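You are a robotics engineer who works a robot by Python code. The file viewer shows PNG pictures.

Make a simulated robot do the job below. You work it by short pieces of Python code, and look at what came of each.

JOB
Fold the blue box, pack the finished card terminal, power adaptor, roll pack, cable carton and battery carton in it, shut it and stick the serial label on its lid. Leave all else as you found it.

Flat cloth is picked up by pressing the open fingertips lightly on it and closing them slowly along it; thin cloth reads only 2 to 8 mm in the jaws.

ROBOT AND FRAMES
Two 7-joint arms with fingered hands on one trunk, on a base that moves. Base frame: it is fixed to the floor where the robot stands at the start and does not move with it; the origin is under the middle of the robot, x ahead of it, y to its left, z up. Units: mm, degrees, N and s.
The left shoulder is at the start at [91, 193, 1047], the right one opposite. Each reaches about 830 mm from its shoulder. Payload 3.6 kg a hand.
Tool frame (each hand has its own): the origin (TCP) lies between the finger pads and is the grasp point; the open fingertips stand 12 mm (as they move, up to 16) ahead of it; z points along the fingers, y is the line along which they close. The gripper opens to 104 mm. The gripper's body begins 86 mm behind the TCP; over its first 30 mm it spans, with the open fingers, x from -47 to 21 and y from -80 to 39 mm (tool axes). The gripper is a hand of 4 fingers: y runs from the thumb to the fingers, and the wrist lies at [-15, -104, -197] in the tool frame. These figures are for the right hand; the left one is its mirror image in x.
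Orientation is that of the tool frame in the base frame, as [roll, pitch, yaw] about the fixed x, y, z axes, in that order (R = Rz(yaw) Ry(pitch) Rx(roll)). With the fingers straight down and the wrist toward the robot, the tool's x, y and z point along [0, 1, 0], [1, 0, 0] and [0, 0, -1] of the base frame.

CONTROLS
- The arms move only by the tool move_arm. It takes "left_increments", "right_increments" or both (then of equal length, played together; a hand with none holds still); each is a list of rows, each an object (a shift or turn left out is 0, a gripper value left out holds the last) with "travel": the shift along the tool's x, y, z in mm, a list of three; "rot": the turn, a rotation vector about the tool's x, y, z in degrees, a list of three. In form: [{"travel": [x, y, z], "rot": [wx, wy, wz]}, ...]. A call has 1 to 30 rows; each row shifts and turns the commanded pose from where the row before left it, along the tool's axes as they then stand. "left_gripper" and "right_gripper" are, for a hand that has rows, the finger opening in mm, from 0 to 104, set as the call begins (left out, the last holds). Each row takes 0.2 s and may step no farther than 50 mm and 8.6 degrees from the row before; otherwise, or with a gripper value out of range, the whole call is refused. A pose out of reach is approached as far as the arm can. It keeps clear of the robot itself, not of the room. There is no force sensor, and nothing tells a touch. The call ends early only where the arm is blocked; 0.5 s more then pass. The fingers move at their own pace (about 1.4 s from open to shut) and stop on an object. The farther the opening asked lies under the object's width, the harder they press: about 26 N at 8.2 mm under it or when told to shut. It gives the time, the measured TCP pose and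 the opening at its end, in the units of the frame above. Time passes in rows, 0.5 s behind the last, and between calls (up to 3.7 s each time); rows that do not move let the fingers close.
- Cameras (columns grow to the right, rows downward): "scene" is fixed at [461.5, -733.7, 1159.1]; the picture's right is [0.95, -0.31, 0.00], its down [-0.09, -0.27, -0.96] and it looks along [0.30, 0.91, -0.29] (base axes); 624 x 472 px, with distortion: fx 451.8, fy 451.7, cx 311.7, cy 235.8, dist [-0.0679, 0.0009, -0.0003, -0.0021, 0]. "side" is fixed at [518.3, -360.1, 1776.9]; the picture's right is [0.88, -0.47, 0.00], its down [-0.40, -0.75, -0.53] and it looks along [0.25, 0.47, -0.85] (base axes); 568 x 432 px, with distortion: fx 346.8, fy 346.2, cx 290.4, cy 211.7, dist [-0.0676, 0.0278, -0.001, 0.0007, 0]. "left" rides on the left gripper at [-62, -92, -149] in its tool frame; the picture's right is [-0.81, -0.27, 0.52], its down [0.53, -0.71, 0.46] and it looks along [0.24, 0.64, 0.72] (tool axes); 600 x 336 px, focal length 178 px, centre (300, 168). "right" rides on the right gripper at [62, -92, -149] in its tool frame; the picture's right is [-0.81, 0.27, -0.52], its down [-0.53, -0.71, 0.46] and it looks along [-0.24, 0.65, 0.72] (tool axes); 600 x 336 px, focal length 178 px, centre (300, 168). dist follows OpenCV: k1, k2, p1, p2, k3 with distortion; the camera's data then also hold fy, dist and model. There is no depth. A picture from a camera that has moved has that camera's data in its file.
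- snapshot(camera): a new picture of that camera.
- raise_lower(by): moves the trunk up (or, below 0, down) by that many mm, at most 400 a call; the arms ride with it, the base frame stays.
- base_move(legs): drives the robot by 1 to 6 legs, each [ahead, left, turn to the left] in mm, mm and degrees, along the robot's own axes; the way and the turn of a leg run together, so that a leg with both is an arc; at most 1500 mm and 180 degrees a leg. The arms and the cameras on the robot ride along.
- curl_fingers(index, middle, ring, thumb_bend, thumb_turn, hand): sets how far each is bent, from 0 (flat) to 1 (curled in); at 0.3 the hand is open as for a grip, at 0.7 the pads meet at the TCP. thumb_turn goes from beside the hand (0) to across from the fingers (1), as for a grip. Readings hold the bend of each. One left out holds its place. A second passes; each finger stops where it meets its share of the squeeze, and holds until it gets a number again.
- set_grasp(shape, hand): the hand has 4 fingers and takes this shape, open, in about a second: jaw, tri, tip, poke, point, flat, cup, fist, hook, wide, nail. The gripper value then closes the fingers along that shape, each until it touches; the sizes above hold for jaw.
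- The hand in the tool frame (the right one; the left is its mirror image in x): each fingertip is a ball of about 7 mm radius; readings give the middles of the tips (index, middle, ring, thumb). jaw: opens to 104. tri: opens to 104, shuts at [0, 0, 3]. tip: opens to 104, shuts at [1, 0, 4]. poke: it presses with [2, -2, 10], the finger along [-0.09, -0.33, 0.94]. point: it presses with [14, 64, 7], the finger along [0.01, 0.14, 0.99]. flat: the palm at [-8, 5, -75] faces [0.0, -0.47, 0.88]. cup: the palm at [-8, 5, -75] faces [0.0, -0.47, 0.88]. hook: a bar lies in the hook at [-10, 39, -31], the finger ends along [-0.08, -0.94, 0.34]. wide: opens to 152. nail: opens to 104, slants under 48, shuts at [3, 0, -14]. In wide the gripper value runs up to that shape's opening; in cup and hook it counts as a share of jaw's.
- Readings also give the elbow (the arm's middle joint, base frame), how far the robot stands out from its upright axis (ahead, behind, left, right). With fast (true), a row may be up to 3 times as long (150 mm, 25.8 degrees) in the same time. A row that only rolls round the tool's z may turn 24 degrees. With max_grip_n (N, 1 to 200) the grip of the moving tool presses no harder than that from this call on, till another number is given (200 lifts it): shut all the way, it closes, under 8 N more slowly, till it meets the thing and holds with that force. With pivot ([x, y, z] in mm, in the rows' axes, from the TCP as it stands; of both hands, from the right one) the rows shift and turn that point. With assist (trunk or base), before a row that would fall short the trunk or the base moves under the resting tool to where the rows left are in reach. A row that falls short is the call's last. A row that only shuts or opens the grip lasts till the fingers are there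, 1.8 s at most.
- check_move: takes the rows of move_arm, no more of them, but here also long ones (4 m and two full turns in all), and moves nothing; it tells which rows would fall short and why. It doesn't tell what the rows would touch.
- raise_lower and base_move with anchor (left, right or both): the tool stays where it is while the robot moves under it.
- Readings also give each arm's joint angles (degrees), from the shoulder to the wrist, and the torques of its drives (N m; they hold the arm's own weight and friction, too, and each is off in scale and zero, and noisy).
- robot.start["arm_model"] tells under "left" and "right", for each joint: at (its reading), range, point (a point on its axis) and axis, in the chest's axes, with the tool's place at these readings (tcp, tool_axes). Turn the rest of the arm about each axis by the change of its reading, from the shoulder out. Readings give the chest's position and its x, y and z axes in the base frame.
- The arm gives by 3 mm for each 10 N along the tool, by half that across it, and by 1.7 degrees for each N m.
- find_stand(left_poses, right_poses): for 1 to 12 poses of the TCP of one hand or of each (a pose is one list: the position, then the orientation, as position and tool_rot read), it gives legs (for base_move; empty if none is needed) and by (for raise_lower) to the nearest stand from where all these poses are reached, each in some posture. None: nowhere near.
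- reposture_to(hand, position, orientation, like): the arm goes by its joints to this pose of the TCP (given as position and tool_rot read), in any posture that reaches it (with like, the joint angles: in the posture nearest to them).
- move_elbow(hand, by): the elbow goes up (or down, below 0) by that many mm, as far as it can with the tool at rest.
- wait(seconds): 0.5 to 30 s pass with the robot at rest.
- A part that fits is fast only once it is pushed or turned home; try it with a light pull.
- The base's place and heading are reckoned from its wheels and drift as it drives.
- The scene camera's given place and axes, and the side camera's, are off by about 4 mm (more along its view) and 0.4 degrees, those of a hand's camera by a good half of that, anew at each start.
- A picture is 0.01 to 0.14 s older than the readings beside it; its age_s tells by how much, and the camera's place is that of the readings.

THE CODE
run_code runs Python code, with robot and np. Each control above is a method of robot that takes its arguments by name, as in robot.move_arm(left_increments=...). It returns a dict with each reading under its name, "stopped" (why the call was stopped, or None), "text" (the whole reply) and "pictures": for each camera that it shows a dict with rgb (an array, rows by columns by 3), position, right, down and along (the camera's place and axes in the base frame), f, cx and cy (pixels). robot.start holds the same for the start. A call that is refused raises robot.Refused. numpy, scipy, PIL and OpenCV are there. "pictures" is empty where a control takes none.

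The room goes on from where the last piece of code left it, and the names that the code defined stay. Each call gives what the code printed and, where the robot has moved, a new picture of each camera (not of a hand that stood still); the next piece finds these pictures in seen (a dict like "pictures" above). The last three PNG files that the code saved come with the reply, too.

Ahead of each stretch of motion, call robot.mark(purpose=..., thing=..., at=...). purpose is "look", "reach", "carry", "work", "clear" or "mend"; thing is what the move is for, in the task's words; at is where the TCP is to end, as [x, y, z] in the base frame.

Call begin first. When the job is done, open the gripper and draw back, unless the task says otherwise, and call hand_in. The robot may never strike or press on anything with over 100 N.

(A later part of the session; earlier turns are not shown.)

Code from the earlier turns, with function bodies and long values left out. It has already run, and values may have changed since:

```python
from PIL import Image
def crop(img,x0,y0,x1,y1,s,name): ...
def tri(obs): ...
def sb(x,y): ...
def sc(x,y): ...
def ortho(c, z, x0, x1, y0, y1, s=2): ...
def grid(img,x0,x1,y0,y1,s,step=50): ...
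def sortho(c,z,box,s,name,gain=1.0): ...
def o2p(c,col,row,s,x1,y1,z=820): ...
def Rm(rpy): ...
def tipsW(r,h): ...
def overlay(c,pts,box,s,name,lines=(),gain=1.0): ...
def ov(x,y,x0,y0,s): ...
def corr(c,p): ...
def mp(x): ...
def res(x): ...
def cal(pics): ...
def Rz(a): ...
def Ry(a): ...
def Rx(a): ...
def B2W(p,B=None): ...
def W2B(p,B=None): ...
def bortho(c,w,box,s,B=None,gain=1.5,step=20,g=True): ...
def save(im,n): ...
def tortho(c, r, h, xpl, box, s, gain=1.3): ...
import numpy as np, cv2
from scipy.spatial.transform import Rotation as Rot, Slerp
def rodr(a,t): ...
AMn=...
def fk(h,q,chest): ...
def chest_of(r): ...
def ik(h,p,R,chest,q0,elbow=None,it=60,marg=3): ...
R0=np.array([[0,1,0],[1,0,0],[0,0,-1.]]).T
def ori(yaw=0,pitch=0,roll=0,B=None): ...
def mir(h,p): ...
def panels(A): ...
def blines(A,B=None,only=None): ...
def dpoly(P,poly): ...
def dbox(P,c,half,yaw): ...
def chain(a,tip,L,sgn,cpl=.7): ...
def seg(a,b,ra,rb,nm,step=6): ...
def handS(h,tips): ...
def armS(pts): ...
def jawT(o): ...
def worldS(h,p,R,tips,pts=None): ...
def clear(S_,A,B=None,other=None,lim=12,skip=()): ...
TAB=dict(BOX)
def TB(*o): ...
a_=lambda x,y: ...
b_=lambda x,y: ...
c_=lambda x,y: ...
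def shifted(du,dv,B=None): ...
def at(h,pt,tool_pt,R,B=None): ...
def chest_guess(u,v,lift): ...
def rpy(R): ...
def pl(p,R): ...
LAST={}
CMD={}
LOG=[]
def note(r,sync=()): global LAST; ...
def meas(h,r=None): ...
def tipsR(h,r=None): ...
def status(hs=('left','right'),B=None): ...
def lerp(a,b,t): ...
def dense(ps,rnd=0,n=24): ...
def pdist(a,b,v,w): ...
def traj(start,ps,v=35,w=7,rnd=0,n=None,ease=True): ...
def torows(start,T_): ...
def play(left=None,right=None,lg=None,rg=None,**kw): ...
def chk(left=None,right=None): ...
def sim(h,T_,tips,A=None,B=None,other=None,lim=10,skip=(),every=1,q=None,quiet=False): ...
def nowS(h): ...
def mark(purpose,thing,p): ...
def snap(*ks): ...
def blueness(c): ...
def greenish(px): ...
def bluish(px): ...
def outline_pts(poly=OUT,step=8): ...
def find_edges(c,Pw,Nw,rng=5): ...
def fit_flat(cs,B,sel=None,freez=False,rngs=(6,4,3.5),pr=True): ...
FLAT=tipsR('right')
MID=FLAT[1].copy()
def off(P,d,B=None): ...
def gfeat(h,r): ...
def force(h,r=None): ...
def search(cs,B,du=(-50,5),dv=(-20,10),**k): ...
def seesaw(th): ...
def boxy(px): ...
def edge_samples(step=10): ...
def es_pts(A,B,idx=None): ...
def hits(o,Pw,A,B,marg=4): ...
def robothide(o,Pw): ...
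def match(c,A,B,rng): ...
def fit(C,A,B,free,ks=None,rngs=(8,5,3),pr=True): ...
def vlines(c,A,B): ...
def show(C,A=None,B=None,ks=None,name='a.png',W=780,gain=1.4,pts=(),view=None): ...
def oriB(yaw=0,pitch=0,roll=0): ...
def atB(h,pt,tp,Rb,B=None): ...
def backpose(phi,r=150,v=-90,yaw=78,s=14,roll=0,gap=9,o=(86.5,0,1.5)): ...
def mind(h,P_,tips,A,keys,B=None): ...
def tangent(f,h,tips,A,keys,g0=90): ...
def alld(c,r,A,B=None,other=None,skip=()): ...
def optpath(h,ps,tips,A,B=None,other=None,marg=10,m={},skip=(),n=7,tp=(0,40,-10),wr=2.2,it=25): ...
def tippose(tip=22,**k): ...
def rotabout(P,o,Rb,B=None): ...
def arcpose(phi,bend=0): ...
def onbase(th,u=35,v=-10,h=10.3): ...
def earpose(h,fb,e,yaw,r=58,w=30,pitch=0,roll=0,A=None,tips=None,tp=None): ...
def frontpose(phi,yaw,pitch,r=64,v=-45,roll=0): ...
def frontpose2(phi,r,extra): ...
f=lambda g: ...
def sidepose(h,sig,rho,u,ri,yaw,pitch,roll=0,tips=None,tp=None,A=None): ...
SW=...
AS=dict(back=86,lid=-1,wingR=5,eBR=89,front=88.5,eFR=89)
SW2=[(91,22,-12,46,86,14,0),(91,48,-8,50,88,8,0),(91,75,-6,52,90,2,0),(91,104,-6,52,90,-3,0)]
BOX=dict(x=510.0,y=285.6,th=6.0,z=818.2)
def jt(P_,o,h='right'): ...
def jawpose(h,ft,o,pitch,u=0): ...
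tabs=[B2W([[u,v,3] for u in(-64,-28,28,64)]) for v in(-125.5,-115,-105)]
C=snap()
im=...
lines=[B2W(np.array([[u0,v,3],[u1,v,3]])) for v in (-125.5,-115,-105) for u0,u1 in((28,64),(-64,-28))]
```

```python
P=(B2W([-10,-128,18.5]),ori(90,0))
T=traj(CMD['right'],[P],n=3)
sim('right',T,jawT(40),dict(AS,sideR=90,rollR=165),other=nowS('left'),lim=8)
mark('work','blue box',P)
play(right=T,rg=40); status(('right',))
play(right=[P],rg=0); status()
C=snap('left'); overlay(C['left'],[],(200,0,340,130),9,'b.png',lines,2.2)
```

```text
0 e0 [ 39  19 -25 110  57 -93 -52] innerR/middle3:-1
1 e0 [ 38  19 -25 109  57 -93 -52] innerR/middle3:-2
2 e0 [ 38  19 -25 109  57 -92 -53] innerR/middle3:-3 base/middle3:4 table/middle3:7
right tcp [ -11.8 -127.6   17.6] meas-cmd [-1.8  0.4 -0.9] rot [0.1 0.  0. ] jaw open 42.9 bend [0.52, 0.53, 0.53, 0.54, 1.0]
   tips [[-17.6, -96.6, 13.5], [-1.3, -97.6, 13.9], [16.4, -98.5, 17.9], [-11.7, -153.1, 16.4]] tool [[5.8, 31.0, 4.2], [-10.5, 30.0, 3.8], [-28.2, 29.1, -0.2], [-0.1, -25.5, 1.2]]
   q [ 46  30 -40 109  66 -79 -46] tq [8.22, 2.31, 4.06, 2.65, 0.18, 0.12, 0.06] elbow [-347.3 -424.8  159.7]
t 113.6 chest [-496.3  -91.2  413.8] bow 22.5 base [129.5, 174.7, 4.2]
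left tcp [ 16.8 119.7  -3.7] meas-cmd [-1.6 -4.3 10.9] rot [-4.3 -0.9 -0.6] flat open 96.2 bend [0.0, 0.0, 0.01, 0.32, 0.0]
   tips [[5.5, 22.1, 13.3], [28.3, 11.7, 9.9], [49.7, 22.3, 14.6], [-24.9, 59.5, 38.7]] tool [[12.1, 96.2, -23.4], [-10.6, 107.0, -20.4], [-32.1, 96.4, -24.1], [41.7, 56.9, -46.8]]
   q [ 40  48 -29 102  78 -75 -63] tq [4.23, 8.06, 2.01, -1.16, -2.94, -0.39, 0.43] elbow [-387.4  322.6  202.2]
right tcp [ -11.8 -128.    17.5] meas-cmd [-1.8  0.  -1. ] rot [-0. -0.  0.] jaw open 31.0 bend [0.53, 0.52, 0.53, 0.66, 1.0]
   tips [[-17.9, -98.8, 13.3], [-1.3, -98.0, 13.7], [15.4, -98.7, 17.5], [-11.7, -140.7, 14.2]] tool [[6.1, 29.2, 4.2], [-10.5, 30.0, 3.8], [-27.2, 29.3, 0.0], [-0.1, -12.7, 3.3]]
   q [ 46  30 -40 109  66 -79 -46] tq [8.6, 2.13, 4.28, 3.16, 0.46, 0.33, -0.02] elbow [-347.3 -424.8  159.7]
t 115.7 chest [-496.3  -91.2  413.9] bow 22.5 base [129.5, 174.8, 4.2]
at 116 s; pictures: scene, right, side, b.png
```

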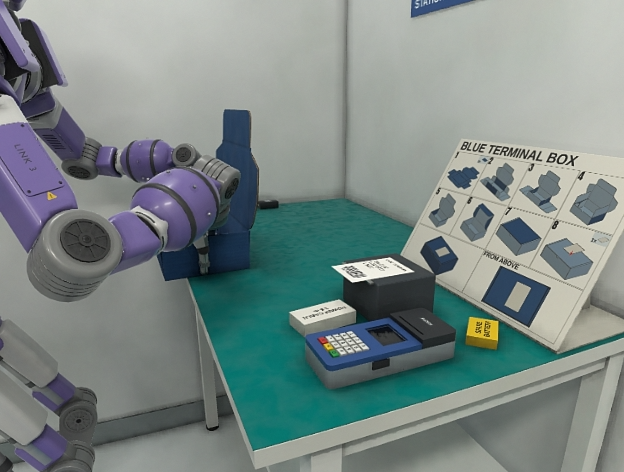

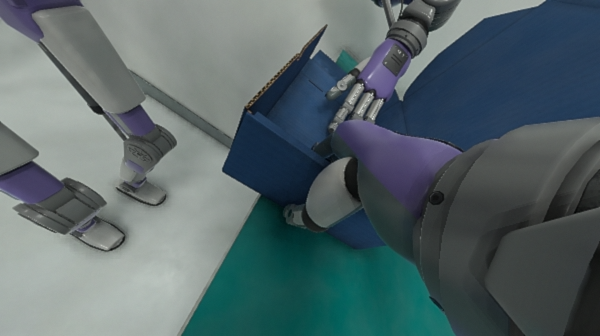

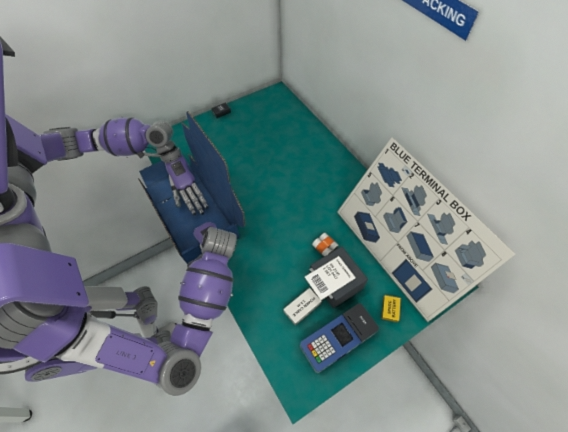

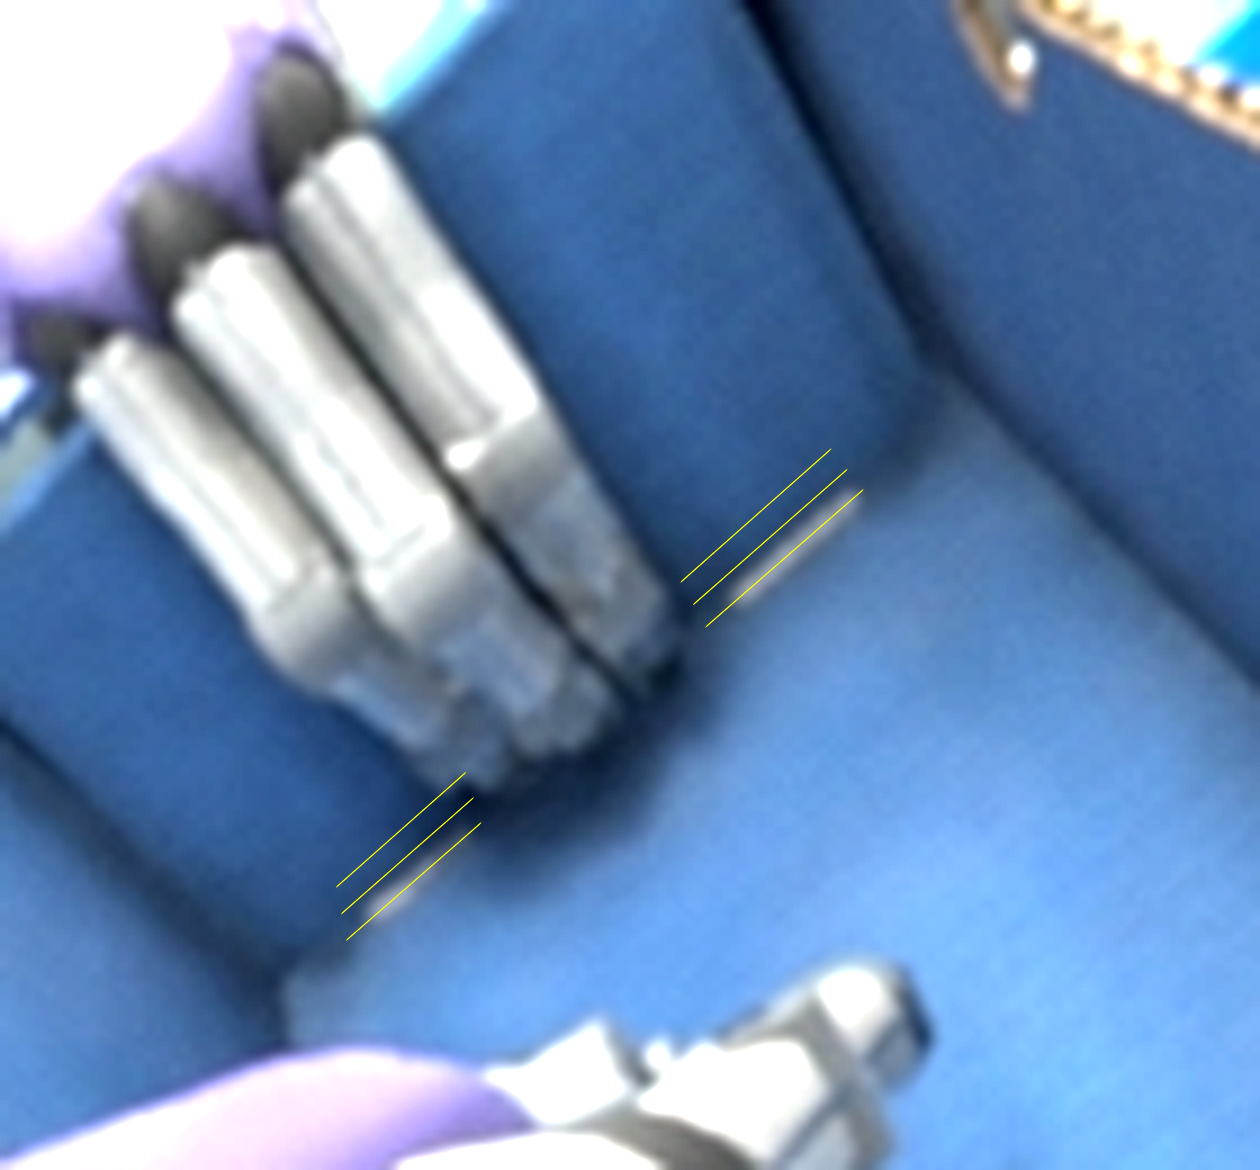

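```python
r=robot.snapshot(camera='right')
print({k:v for k,v in r.items() if k not in('pictures','text')})
print(r['text'])
for L in LOG[-8:]:
    print(L['clock'],L['right_shape'],L['right_opening'],L['right_bend'],L['right_fingertips'],W2B(L['right_position']),L['right_joint torques'])
C=snap()
crop(np.clip(C['right']['rgb']*1.8,0,255),200,90,400,260,6,'a.png')
```

```text
{'stopped': None, 'taken': ''}
taken
103.3 flat 95.8 [0.0, 0.03, 0.0, 0.71, 0.0] [[12.4, 96.0, -25.6], [-9.7, 103.3, -16.3], [-32.1, 97.6, -24.1], [39.5, 56.5, -47.1]] [ -11.3 -179.3   90.7] [9.23, 3.22, 5.21, 2.69, 0.17, 0.4, 0.04]
104.3 jaw 97.7 [0.29, 0.22, 0.28, 0.32, 0.9] [[5.9, 60.0, 1.1], [-11.0, 72.7, 0.5], [-28.0, 62.9, -1.5], [9.8, -51.9, 3.9]] [ -11.7 -178.    92.9] [7.14, 5.11, 4.32, 1.03, -0.67, -0.69, -0.08]
106.8 jaw 51.3 [0.51, 0.51, 0.52, 0.5, 1.0] [[5.7, 31.7, 3.8], [-11.3, 32.4, 4.1], [-27.3, 30.8, -0.2], [0.3, -34.4, 2.9]] [ -10.  -111.3   81.9] [8.07, 1.57, 4.15, 3.39, 1.18, 0.75, 0.06]
109.2 jaw 45.8 [0.52, 0.54, 0.57, 0.52, 1.0] [[6.5, 31.4, 3.7], [-11.2, 28.2, 3.7], [-26.8, 25.2, 0.1], [-0.1, -32.7, 3.5]] [ -11.3 -108.9   45.9] [7.67, 1.62, 3.79, 2.56, 0.2, -0.04, 0.06]
111.5 jaw 27.3 [0.59, 0.6, 0.6, 0.61, 1.0] [[5.3, 21.1, 2.7], [-11.0, 21.2, 2.5], [-28.0, 21.1, 0.1], [-0.2, -14.8, 0.9]] [ -11.1 -126.6   32.1] [7.39, 5.16, 4.85, 0.6, -1.05, -0.65, -0.06]
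112.5 jaw 25.8 [0.6, 0.6, 0.6, 0.61, 1.0] [[5.3, 21.1, 2.7], [-10.9, 20.9, 4.7], [-27.1, 19.6, 0.2], [1.1, -14.0, 1.1]] [ -11.  -126.6   32.1] [7.48, 5.18, 4.57, 1.41, -0.93, -0.65, -0.01]
113.6 jaw 42.9 [0.52, 0.53, 0.53, 0.54, 1.0] [[5.8, 31.0, 4.2], [-10.5, 30.0, 3.8], [-28.2, 29.1, -0.2], [-0.1, -25.5, 1.2]] [ -11.8 -127.6   17.6] [8.22, 2.31, 4.06, 2.65, 0.18, 0.12, 0.06]
115.7 jaw 31.0 [0.53, 0.52, 0.53, 0.66, 1.0] [[6.1, 29.2, 4.2], [-10.5, 30.0, 3.8], [-27.2, 29.3, 0.0], [-0.1, -12.7, 3.3]] [ -11.8 -128.    17.5] [8.6, 2.13, 4.28, 3.16, 0.46, 0.33, -0.02]
at 117 s; pictures: a.png
```

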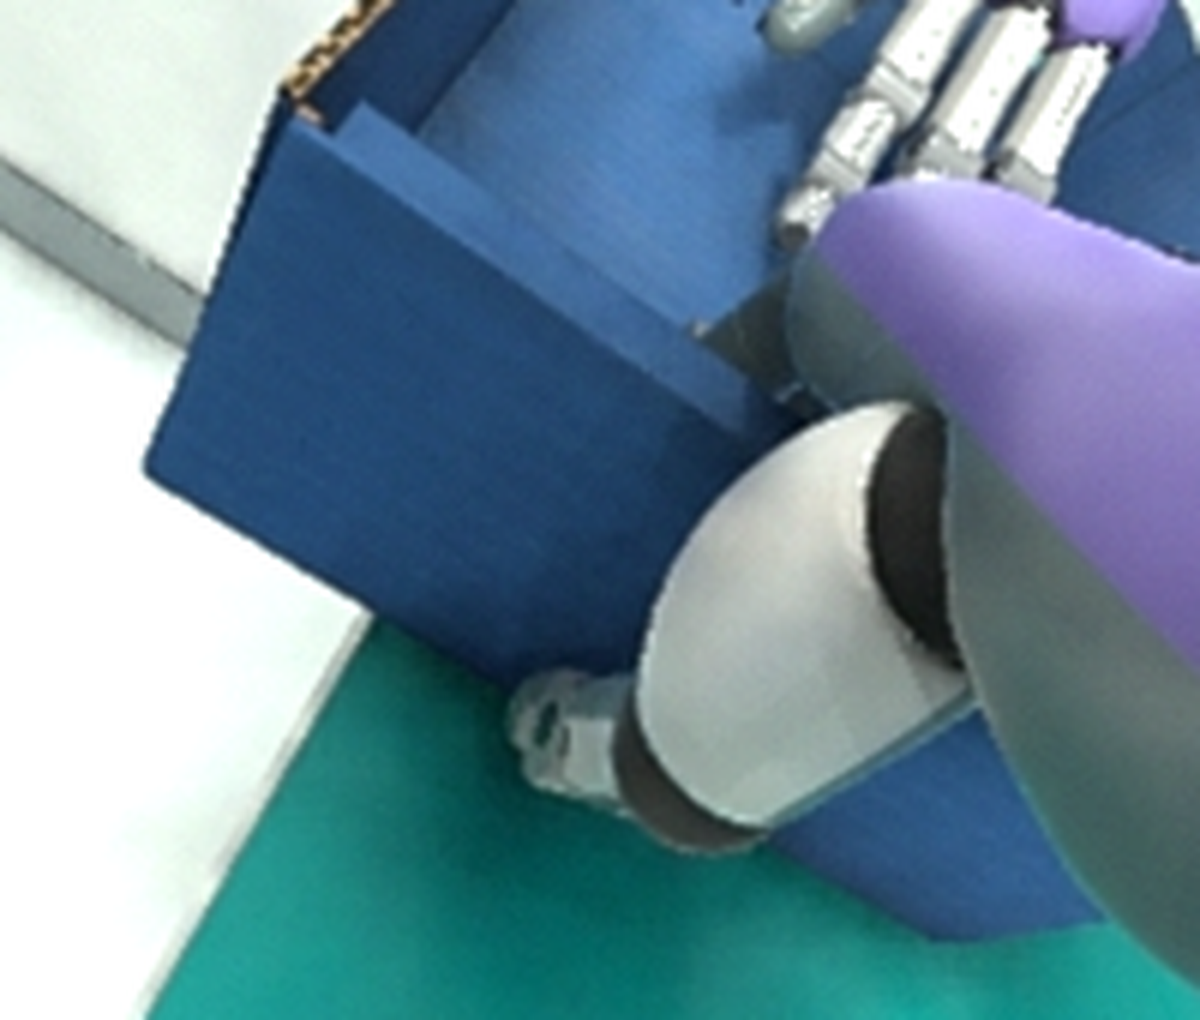

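```python
note(robot.wait(seconds=0.5)); status(('right',)); print(force('right'))
C=snap('left'); overlay(C['left'],[],(200,0,340,130),9,'b.png',lines,2.2)
```

```text
right tcp [ -10.2 -131.4   15.6] meas-cmd [-0.2 -3.4 -2.9] rot [-0.2  0.1  0. ] jaw open 25.9 bend [0.58, 0.58, 0.58, 0.65, 1.0]
   tips [[-16.3, -108.7, 11.7], [0.8, -106.8, 12.5], [18.2, -107.5, 16.0], [-9.8, -141.1, 15.3]] tool [[6.1, 22.7, 3.8], [-11.0, 24.6, 3.0], [-28.4, 23.9, -0.5], [-0.4, -9.7, 0.3]]
   q [ 46  31 -40 109  66 -79 -46] tq [9.55, -0.87, 4.35, 4.48, 1.28, 1.26, 0.18] elbow [-348.3 -424.7  159. ]
t 117.3 chest [-496.7  -90.7  414.2] bow 22.5 base [129.5, 174.8, 4.2]
[-0.7 -4.3  0.3]
at 117 s; pictures: scene, right, side, b.png
```

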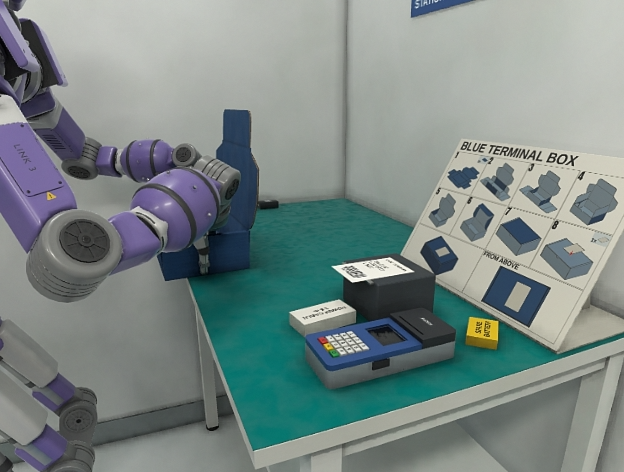

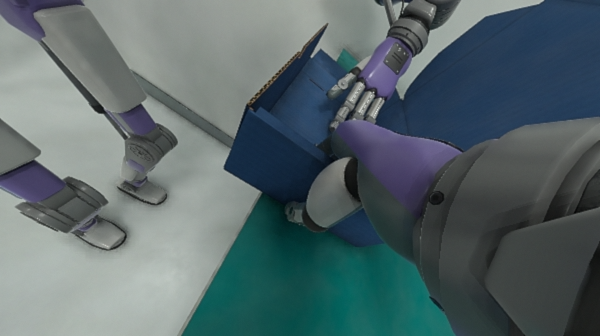

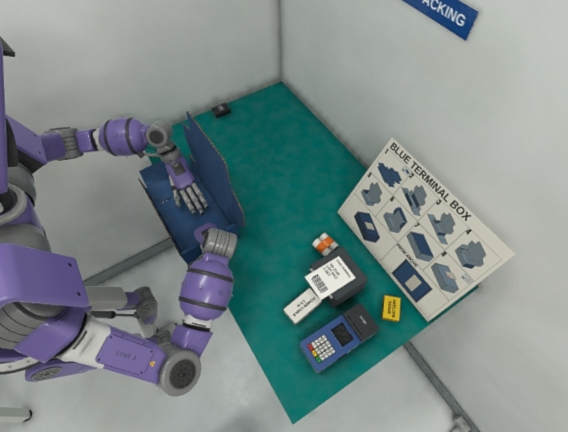

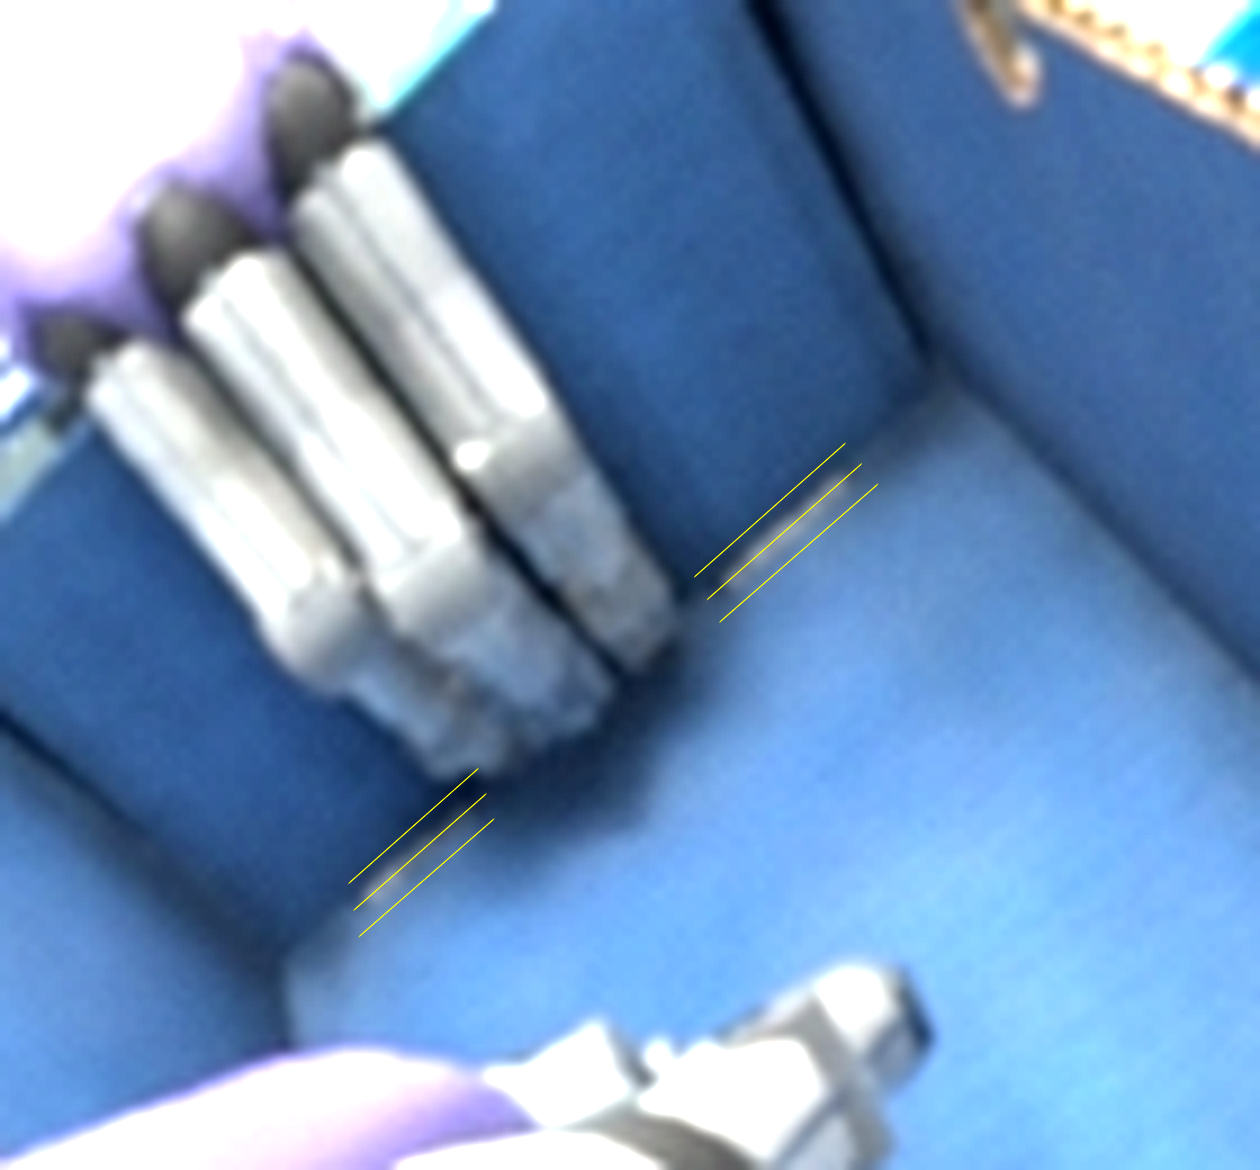

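```python
P2=off(P,[0,-5,1])
play(right=traj(CMD['right'],[P2],n=3)+[P2]*3); status(); print(force('right'))
C=snap('left'); overlay(C['left'],[],(200,0,340,130),9,'b.png',lines,2.2)
```

```text
left tcp [ 17.  119.5  -3.5] meas-cmd [-1.4 -4.6 11.1] rot [-4.3 -0.9 -0.7] flat open 96.2 bend [0.0, 0.0, 0.01, 0.32, 0.0]
   tips [[5.5, 21.9, 13.5], [29.1, 12.6, 8.9], [49.7, 22.0, 14.8], [-24.8, 59.3, 38.9]] tool [[12.1, 96.2, -23.4], [-11.4, 106.0, -19.1], [-32.1, 96.4, -24.1], [41.7, 56.9, -46.8]]
   q [ 40  48 -29 102  79 -75 -63] tq [3.86, 7.94, 1.66, -1.5, -2.81, -0.35, 0.44] elbow [-385.6  326.2  202.1]
right tcp [ -10.2 -137.    14.6] meas-cmd [-0.2 -4.  -4.9] rot [-0.3  0.2 -0.1] jaw open 17.9 bend [0.63, 0.63, 0.62, 0.75, 1.0]
   tips [[-14.8, -120.3, 12.2], [0.2, -119.1, 13.0], [18.2, -118.5, 15.6], [-9.8, -140.4, 12.9]] tool [[4.6, 16.7, 2.3], [-10.3, 17.9, 1.5], [-28.3, 18.5, -1.2], [-0.4, -3.4, 1.7]]
   q [ 46  32 -39 109  66 -79 -47] tq [10.62, -1.74, 5.39, 6.14, 1.75, 1.85, 0.11] elbow [-347.7 -429.4  160.2]
t 119.0 chest [-496.6  -90.8  414.2] bow 22.5 base [129.5, 174.7, 4.2]
[-1.1 -5.4 -4.4]
at 119 s; pictures: scene, right, side, b.png
```

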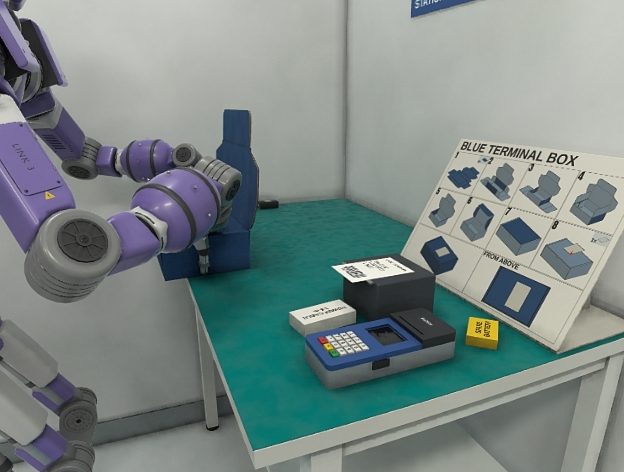

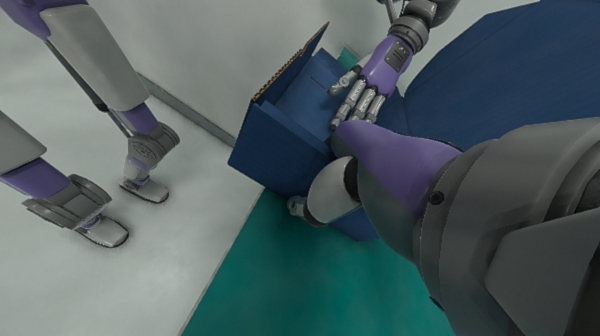

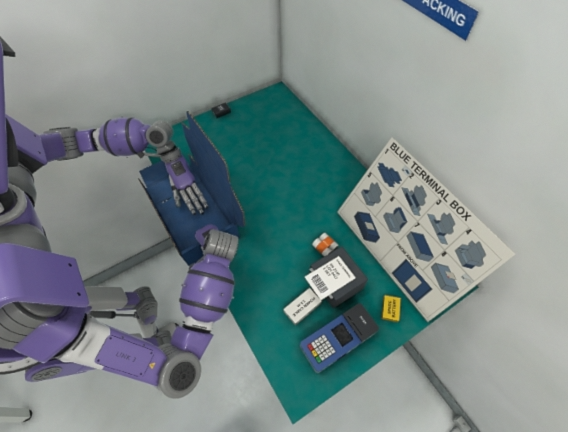

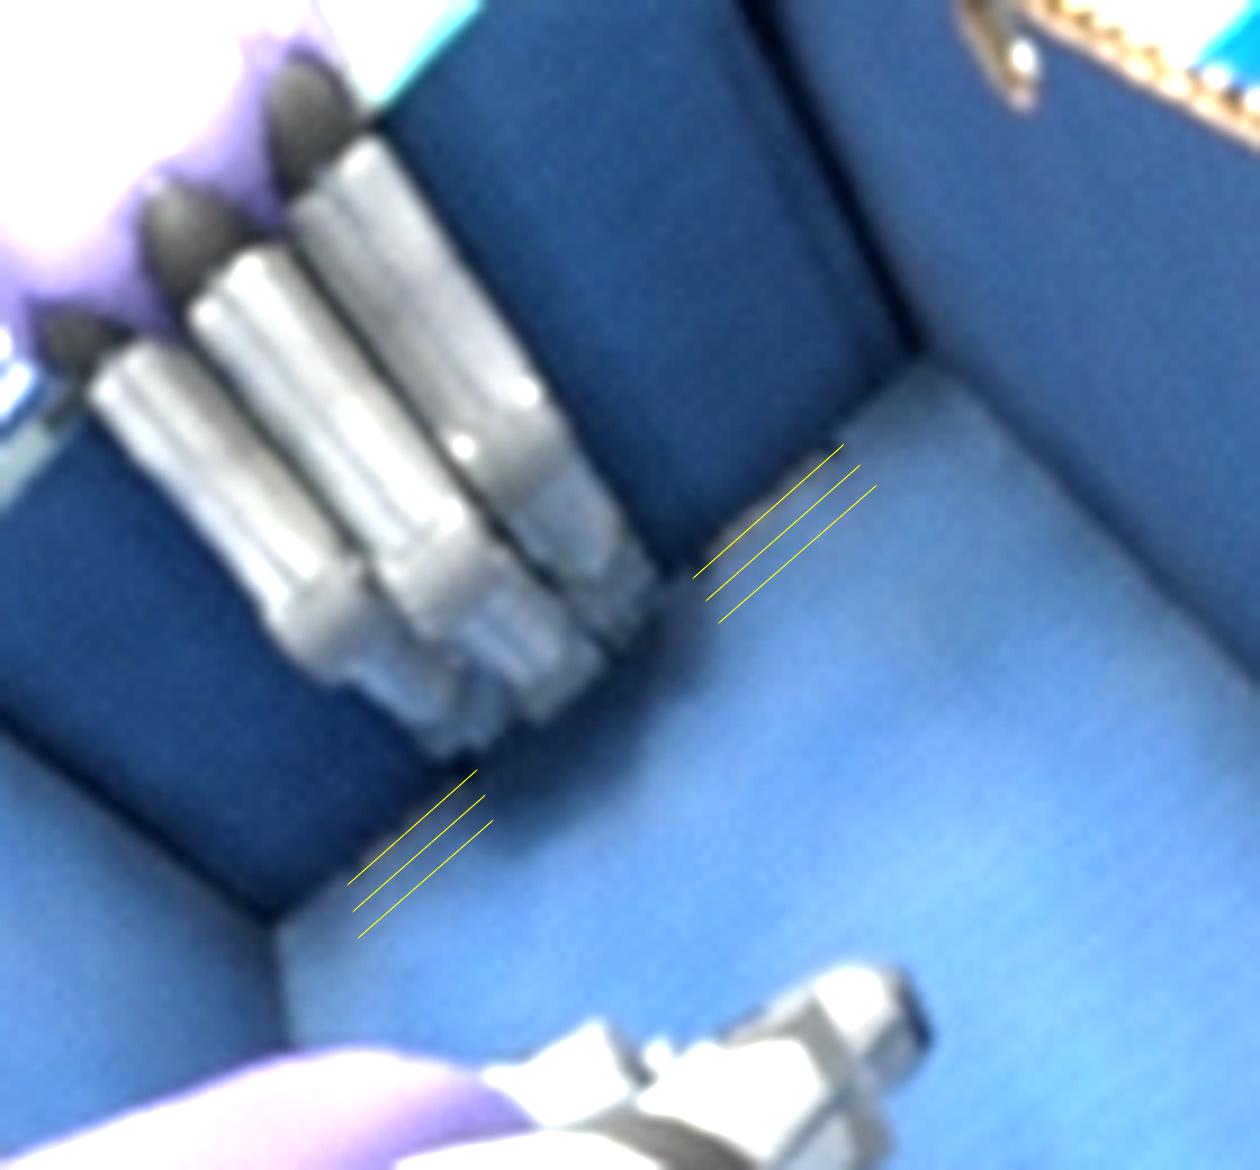

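```python
C=snap()
AS.update(sideR=90,rollR=180)
A1,B1=fit(C,AS,BOX,['x','y','th','front','back','lid','wingR','wingL','tuck','eFL','eBL','sideL','rollL'])
show(C,A1,B1)
def ypr(R,B=None):
    B=B or BOX; M=Rz(-B['th'])@R@R0.T; a=Rot.from_matrix(M).as_euler('ZXY',degrees=True); return np.round([a[0],-a[2],a[1]],0)
for L in LOG[-26:]:
    print(L['clock'],L['right_shape'],'mid',np.round(W2B(tipsW(L,'right')[1])),'ypr',ypr(Rm(L['right_tool_rot'])),np.round(L['right_joint angles']).astype(int),'| L',np.round(W2B(tipsW(L,'left')[1])),ypr(Rm(L['left_tool_rot'])))
```

```text
x=510.5(0.2) y=285.7(0.2) th=5.9(0.1) front=87.8(0.2) back=86.3(0.6) lid=-0.4(0.9) wingR=5.9(0.8) wingL=2.0(0.9) tuck=1.8(1.1) eFL=-0.4(0.3) eBL=5.7(1.8) sideL=-0.0(1.1) rollL=1.2(2.3) n [168, 271, 186, 177] med 0.64
54.7 flat mid [ 76. -68. 169.] ypr [ 84.  35. -59.] [  34   21   -9   99   93  -63 -125] | L [32. -6.  9.] [-42.   3.   0.]
56.6 flat mid [150. -97. 137.] ypr [ 83.  33. -44.] [  48   20  -11   76   94  -69 -121] | L [33. -7.  8.] [-42.   3.   0.]
59.4 flat mid [ 21. -67. 159.] ypr [ 85.  35. -68.] [  24   21   -6  108   95  -62 -136] | L [32. -6. 10.] [-42.  21.   1.]
61.5 flat mid [ 155. -100.  138.] ypr [ 83.  33. -44.] [  49   20  -12   74   95  -69 -122] | L [32. -6.  9.] [-42.  21.   0.]
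67.3 flat mid [ 30. -93.  31.] ypr [57.  5. -0.] [ 19  34 -22 124  47 -65 -25] | L [32. -6. 10.] [-42.  21.   0.]
69.0 flat mid [ -17. -179.   45.] ypr [61. 12.  0.] [  1  48  -4 123  76 -52 -50] | L [33. -5. 10.] [-42.  20.   0.]
73.3 flat mid [-152.  -81.  -24.] ypr [79. 44. 15.] [  -1   23  -12   86  110  -70 -105] | L [31. 14.  8.] [-89.  -4.   1.]
76.8 flat mid [-60. -64.  61.] ypr [70. 12. -0.] [  7  35 -15 132  59 -64 -42] | L [41. 13.  8.] [-88.  -4.   1.]
78.5 flat mid [-39. -66.  53.] ypr [67.  5. -9.] [ 10  31 -19 136  41 -70 -35] | L [41. 14.  8.] [-87.  -4.   1.]
82.0 flat mid [-112. -179.   31.] ypr [50.  5.  0.] [-29  36   8 142  52 -51 -37] | L [39. 13. 10.] [-87.  -4.   1.]
85.7 flat mid [ -17. -102.   22.] ypr [98.  5.  0.] [ 40  36 -29 101  79 -82 -70] | L [39. 14.  9.] [-87.  -4.   1.]
87.6 flat mid [  33. -202.   46.] ypr [69. -8.  0.] [ 32  48 -18 116  69 -81 -38] | L [38. 13.  9.] [-87.  -4.   1.]
91.7 flat mid [ 114. -104.   38.] ypr [94.  8.  0.] [ 59  24 -29  68  79 -87 -81] | L [25. 14. 10.] [-89.  -7.   0.]
95.9 flat mid [ -74. -248.  -20.] ypr [54. 42.  5.] [  -5   22   12   80  118  -70 -114] | L [28. 13.  9.] [-90.  -4.   1.]
99.8 flat mid [ -17. -142.  139.] ypr [84. 20. -0.] [ 24  46 -10 114  97 -73 -64] | L [28. 13.  7.] [-90.  -4.   1.]
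101.9 flat mid [ -5. -70.  83.] ypr [90. -3. -0.] [ 47  38 -34 116  72 -86 -43] | L [29. 12.  9.] [-90.  -4.   1.]
103.3 flat mid [ -2. -76. 107.] ypr [90. -0.  0.] [ 49  38 -32 116  76 -87 -43] | L [29. 12.  9.] [-90.  -4.   1.]
104.3 jaw mid [  -1. -105.   93.] ypr [90.  1. -0.] [ 49  38 -31 116  77 -86 -43] | L [29. 12.  9.] [-90.  -4.   1.]
106.8 jaw mid [  1. -79.  89.] ypr [90. 20.  0.] [ 41  31 -28 111  84 -75 -53] | L [29. 11.  9.] [-90.  -4.   1.]
109.2 jaw mid [ -0. -81.  45.] ypr [90.  6.  0.] [ 45  30 -37 111  70 -78 -45] | L [29. 13.  8.] [-89.  -3.   1.]
111.5 jaw mid [  -0. -105.   30.] ypr [90.  0. -0.] [ 47  31 -39 111  67 -80 -44] | L [28. 12. 10.] [-89.  -4.   1.]
112.5 jaw mid [  -0. -106.   28.] ypr [90.  1. -0.] [ 47  31 -39 111  67 -80 -44] | L [28. 12. 10.] [-89.  -4.   1.]
113.6 jaw mid [ -1. -98.  14.] ypr [90.  0.  0.] [ 46  30 -40 109  66 -79 -46] | L [28. 12. 10.] [-89.  -4.   1.]
115.7 jaw mid [ -1. -98.  14.] ypr [90. -0.  0.] [ 46  30 -40 109  66 -79 -46] | L [28. 12. 10.] [-89.  -4.   1.]
117.3 jaw mid [   1. -107.   12.] ypr [90. -0.  0.] [ 46  31 -40 109  66 -79 -46] | L [28. 13.  9.] [-89.  -4.   1.]
119.0 jaw mid [   0. -119.   13.] ypr [90. -0.  0.] [ 46  32 -39 109  66 -79 -47] | L [29. 13.  9.] [-89.  -4.   1.]
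at 119 s; pictures: a.png
```

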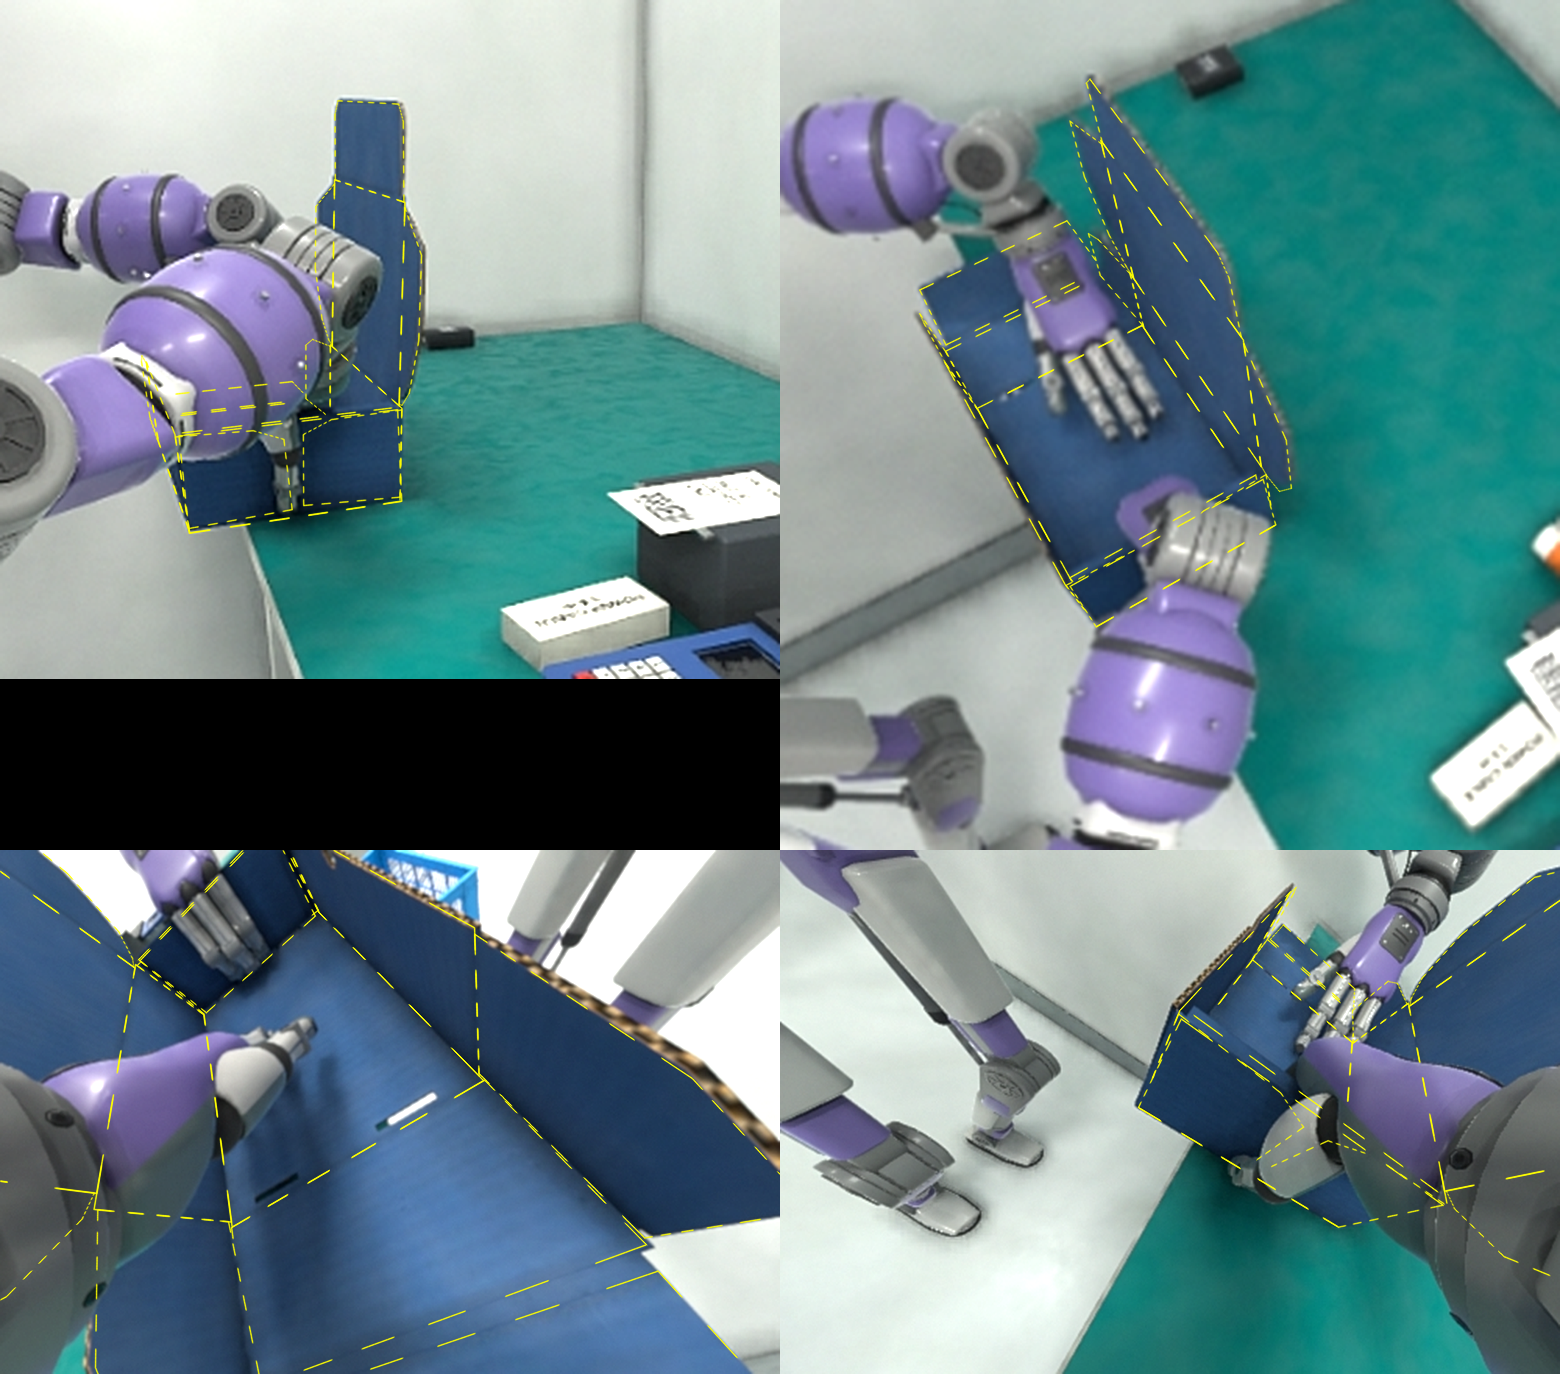

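```python
BOX.update(x=510.3,y=285.7,th=5.9); BOX0=dict(BOX)
AS.update(front=88,back=86,wingL=2,tuck=1)
def keyposes(h='left'):
    K=[]
    for e,yaw,r in((-8,95,52),(30,90,54),(60,80,56),(95,68,58),(127,58,60)):
        P_,A_,d=earpose(h,1,e,yaw,r,28,5); K.append(('B%d'%e,P_,A_))
    A2=dict(AS,eBL=89)
    for e,yaw in((-5,50),(30,60),(60,75),(95,88),(128,95)):
        P_,A_,d=earpose(h,-1,e,yaw,58,22,5,A=A2); K.append(('F%d'%e,P_,A_))
    A2['eFL']=89
    for s_ in SW[:7]+SW2:
        P_,A_,d=sidepose(h,*s_,A=A2); K.append(('S%d/%d'%s_[:2],P_,A_))
    return K
for dv in(0,-90,-170):
    BOX.update(shifted(BOX0,0,dv,0) if False else dict(BOX0,x=B2W([0,dv,0],BOX0)[0],y=B2W([0,dv,0],BOX0)[1]))
    print('dv',dv)
    q=np.array(LAST['left_joint angles']); ch=chest_of(LAST)
    for nm,P_,A_ in keyposes():
        q,e,pts=ik('left',P_[0],P_[1],ch,q,ch[0]+ch[1]@[50,330,-250],40)
        S_=worldS('left',P_[0],P_[1],FLAT,pts)
        print('  ',nm,'e%.0f'%e,np.round(q).astype(int),'elb',np.round(W2B(pts[3],TAB)),'wall %.0f'%(457-(W2B(S_[0],TAB)[:,1]+S_[1]).max()),clear(S_,A_,None,None,5))
BOX.update(BOX0)
print(AMn['left']['rg'].tolist())
```

```text
dv 0
   B-8 e0 [  75   34  -18   23   72  -99 -119] elb [-251.  268.  268.] wall 0 eBL/index2:0 wallL/wrist:3
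   B30 e0 [  49   38    2   58   73 -104 -103] elb [-341.  295.  201.] wall -9 wallL/wrist:-6 eBL/index3:0
   B60 e0 [  30   36   14   83   75 -100  -87] elb [-420.  291.  164.] wall 14 eBL/index3:0
   B95 e0 [ 15  31  20 103  74 -91 -71] elb [-487.  272.  144.] wall 63 eBL/middle3:0
   B127 e0 [  8  29  17 114  68 -81 -57] elb [-521.  260.  139.] wall 106 eBL/middle3:0
   F-5 e0 [-13   9  50 122  74 -94 -77] elb [-639.  171.  147.] wall 52 eFL/ring3:0
   F30 e0 [ -4  21  42 113  75 -96 -78] elb [-584.  230.  142.] wall 27 eFL/ring3:0
   F60 e0 [   8   29   30  102   76 -100  -84] elb [-518.  268.  144.] wall 23 eFL/middle3:0
   F95 e0 [  19   33   18   96   76 -104  -88] elb [-466.  278.  148.] wall 48 eFL/middle3:0
   F128 e0 [  22   32   11   97   75 -105  -89] elb [-450.  274.  146.] wall 79 eFL/index3:0
   S-6/0 e0 [   9   29   33   48  110  -98 -120] elb [-518.  265.  143.] wall -62 wallL/wrist:-59 innerL/middle2:0
   S4/0 e0 [   4   27   37   59  109  -96 -112] elb [-540.  260.  143.] wall -64 wallL/wrist:-61 innerL/middle3:0
   S14/0 e0 [   7   29   39   64  102 -100 -108] elb [-526.  269.  146.] wall -79 wallL/wrist:-76 innerL/middle3:0
   S30/0 e0 [  13   33   37   72   95 -105 -102] elb [-497.  286.  154.] wall -85 wallL/wrist:-82 innerL/middle3:0
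   S50/0 e0 [  18   36   33   79   93 -110  -95] elb [-472.  297.  161.] wall -69 wallL/wrist:-66 innerL/middle3:0
   S70/0 e0 [  20   36   29   87   94 -110  -87] elb [-462.  297.  162.] wall -37 wallL/wrist:-34 innerL/middle3:0
   S89/0 e0 [  20   35   26   97   95 -108  -80] elb [-461.  293.  159.] wall 4 innerL/middle3:0
   S91/22 e0 [  24   36   22  102   90 -108  -74] elb [-446.  293.  160.] wall 39 innerL/middle3:0
   S91/48 e0 [  27   36   17  107   85 -109  -70] elb [-432.  290.  161.] wall 70 innerL/middle3:0
   S91/75 e0 [  29   35   11  109   79 -110  -68] elb [-420.  284.  158.] wall 96 innerL/middle3:0
   S91/104 e0 [  29   33    8  111   73 -109  -68] elb [-421.  277.  153.] wall 112 innerL/middle3:0
dv -90
   B-8 e0 [ 61  30 -13  53  73 -98 -98] elb [-287.  252.  209.] wall 90 eBL/index2:0
   B30 e0 [ 43  33  -2  76  74 -99 -88] elb [-358.  271.  172.] wall 80 eBL/index3:0
   B60 e0 [ 27  32   6  96  73 -93 -74] elb [-430.  270.  147.] wall 96 eBL/index3:0
   B95 e0 [ 14  30   7 113  67 -83 -58] elb [-490.  259.  136.] wall 133 eBL/middle3:0
   B127 e0 [  9  29   1 122  57 -73 -42] elb [-513.  252.  134.] wall 147 eBL/middle3:0
   F-5 e0 [-27  14  30 135  69 -71 -64] elb [-691.  191.  195.] wall 142 eFL/ring3:0
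   F30 e0 [-11  21  28 126  70 -82 -65] elb [-615.  228.  155.] wall 117 eFL/ring3:0
   F60 e0 [  5  28  18 115  73 -90 -71] elb [-535.  257.  140.] wall 107 eFL/middle3:0
   F95 e0 [ 18  30   7 107  73 -95 -76] elb [-472.  262.  137.] wall 123 eFL/middle3:0
   F128 e0 [ 23  30   0 106  73 -97 -77] elb [-448.  256.  135.] wall 142 eFL/index3:0
   S-6/0 e0 [  -5   25   19   72  121  -78 -117] elb [-581.  242.  146.] wall 28 innerL/middle2:0
   S4/0 e0 [  -8   24   24   80  117  -78 -110] elb [-596.  239.  151.] wall 26 innerL/middle3:0
   S14/0 e0 [  -4   24   29   85  108  -84 -102] elb [-580.  241.  145.] wall 11 innerL/middle3:0
   S30/0 e0 [  4  27  30  92  97 -93 -93] elb [-541.  257.  142.] wall 5 innerL/middle3:0
   S50/0 e0 [ 11  31  26  97  94 -98 -85] elb [-504.  272.  145.] wall 21 innerL/middle3:0
   S70/0 e0 [ 15  32  22 103  94 -99 -77] elb [-484.  276.  146.] wall 53 innerL/middle3:0
   S89/0 e0 [ 18  32  17 110  92 -97 -70] elb [-472.  274.  145.] wall 88 innerL/middle3:0
   S91/22 e0 [ 23  33  11 114  87 -99 -63] elb [-447.  274.  147.] wall 112 innerL/middle3:0
   S91/48 e0 [  28   32    5  117   81 -101  -58] elb [-423.  269.  148.] wall 130 innerL/middle3:0
   S91/75 e0 [  32   31   -1  117   74 -104  -56] elb [-404.  260.  146.] wall 139 innerL/middle3:0
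   S91/104 e0 [  32   29   -5  117   67 -104  -55] elb [-402.  251.  142.] wall 148 innerL/middle3:0
dv -170
   B-8 e0 [ 58  25 -16  64  72 -94 -88] elb [-291.  227.  189.] wall 156 eBL/index2:0
   B30 e0 [ 42  29  -8  84  72 -94 -78] elb [-358.  248.  157.] wall 142 eBL/index3:0
   B60 e0 [ 28  29  -4 103  69 -87 -64] elb [-425.  251.  137.] wall 148 eBL/index3:0
   B95 e0 [ 17  28  -7 118  59 -77 -46] elb [-475.  245.  128.] wall 154 eBL/middle3:0
   B127 e0 [ 15  27 -15 124  45 -70 -29] elb [-487.  237.  124.] wall 162 eBL/middle3:0
   F-5 e5 [-32  30   8 141  50 -50 -41] elb [-679.  262.  227.] wall 137 eFL/ring3:0
   F30 e0 [-13  27  10 134  59 -69 -50] elb [-615.  248.  166.] wall 151 eFL/ring3:0
   F60 e0 [  6  29   4 123  66 -82 -59] elb [-529.  253.  137.] wall 146 eFL/middle3:0
   F95 e0 [ 20  28  -6 113  68 -89 -65] elb [-461.  246.  129.] wall 153 eFL/middle3:0
   F128 e0 [ 26  26 -12 110  67 -91 -67] elb [-433.  234.  126.] wall 165 eFL/index3:0
   S-6/0 e0 [ -10   28    3   84  131  -59 -121] elb [-602.  250.  160.] wall 106 innerL/middle2:0
   S4/0 e0 [ -14   28    8   92  126  -58 -114] elb [-618.  252.  170.] wall 104 innerL/middle3:0
   S14/0 e0 [ -11   26   15   98  111  -66 -101] elb [-608.  244.  159.] wall 91 innerL/middle3:0
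   S30/0 e0 [ -2  26  19 105  96 -79 -87] elb [-565.  249.  144.] wall 85 innerL/middle3:0
   S50/0 e0 [  8  29  16 109  92 -87 -77] elb [-519.  260.  139.] wall 98 innerL/middle3:0
   S70/0 e0 [ 14  30  11 113  90 -89 -69] elb [-489.  263.  138.] wall 119 innerL/middle3:0
   S89/0 e0 [ 19  30   5 118  86 -88 -61] elb [-466.  261.  137.] wall 138 innerL/middle3:0
   S91/22 e0 [ 26  30  -1 120  80 -92 -54] elb [-433.  256.  138.] wall 143 innerL/middle3:0
   S91/48 e0 [ 33  28  -8 121  74 -96 -48] elb [-401.  244.  138.] wall 155 innerL/middle3:0
   S91/75 e0 [  37   25  -14  120   67 -100  -46] elb [-379.  228.  138.] wall 171 innerL/middle3:0
   S91/104 e0 [  37   23  -17  119   60 -101  -46] elb [-377.  217.  134.] wall 182 innerL/middle3:0
[[-66.0, 170.0], [-23.0, 147.0], [-147.0, 147.0], [2.0, 144.0], [-164.0, 164.0], [-115.0, 115.0], [-172.0, 172.0]]
at 119 s; pictures: none, as the robot has not moved
```

```python
d=Rz(TAB['th'])@np.array([0,-125,0.])
BN=dict(BOX0,x=BOX0['x']+d[0],y=BOX0['y']+d[1])
pm=meas('right'); PR0=(B2W([-10,-136,16.5]),CMD['right'][1]); PR1=(PR0[0]+d,PR0[1])
TR=traj(CMD['right'],[PR0],n=3)+traj(PR0,[PR1],n=7)
L1=at('left',(25,20,45),MID,ori(-90,-2))
L2=at('left',(25,232,50),MID,ori(-88,3,B=BN),BN)
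TL=traj(CMD['left'],[L1],n=3,ease=False)+traj(L1,[L2],n=7)
for i in range(10):
    dd=TR[i][0]-PR0[0] if i>2 else np.zeros(3); Bi=dict(BOX0,x=BOX0['x']+dd[0],y=BOX0['y']+dd[1])
    sim('left',[TL[i]],FLAT,AS,Bi,lim=25)
sim('right',TR[::3],jawT(15),None,lim=25)
chk(TL,TR)
```

```text
0 e0 [ 33  29  -6 102  61 -98 -68] base/middle3:-2 table/middle3:0 wingL/wrist:12
0 e0 [ 33  29  -5 103  64 -99 -68] wingL/wrist:15 base/middle3:16 table/middle3:19
0 e0 [  34   30   -3  104   67 -101  -67] wingL/wrist:20
0 e0 [  33   30   -2  104   68 -101  -68] 
0 e0 [  32   31    0  103   70 -101  -71] 
0 e0 [  31   32    2  101   71 -101  -73] 
0 e0 [  31   33    5  100   72 -102  -75] 
0 e0 [  30   33    7   98   73 -102  -77] 
0 e0 [  30   34    9   96   75 -103  -79] 
0 e0 [  30   34    9   95   75 -103  -80] 
0 e0 [ 38  19 -24 109  57 -92 -53] table/middle3:7
1 e0 [ 37  20 -23 109  58 -93 -55] table/middle3:5
2 e0 [ 34  25 -14 109  64 -96 -62] table/middle3:5
3 e0 [ 32  28  -7 107  67 -98 -68] table/middle3:5
left check: every row is in reach
left fingertips at the last pose, as now bent (base frame): [[495.0, 402.0, 873.0], [519.0, 395.0, 868.0], [539.0, 407.0, 873.0], [461.0, 438.0, 894.0]]
right check: every row is in reach
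right fingertips at the last pose, as now bent (base frame): [[516.0, 40.0, 832.0], [531.0, 43.0, 832.0], [549.0, 45.0, 835.0], [523.0, 21.0, 833.0]]
at 119 s; pictures: scene, side
```

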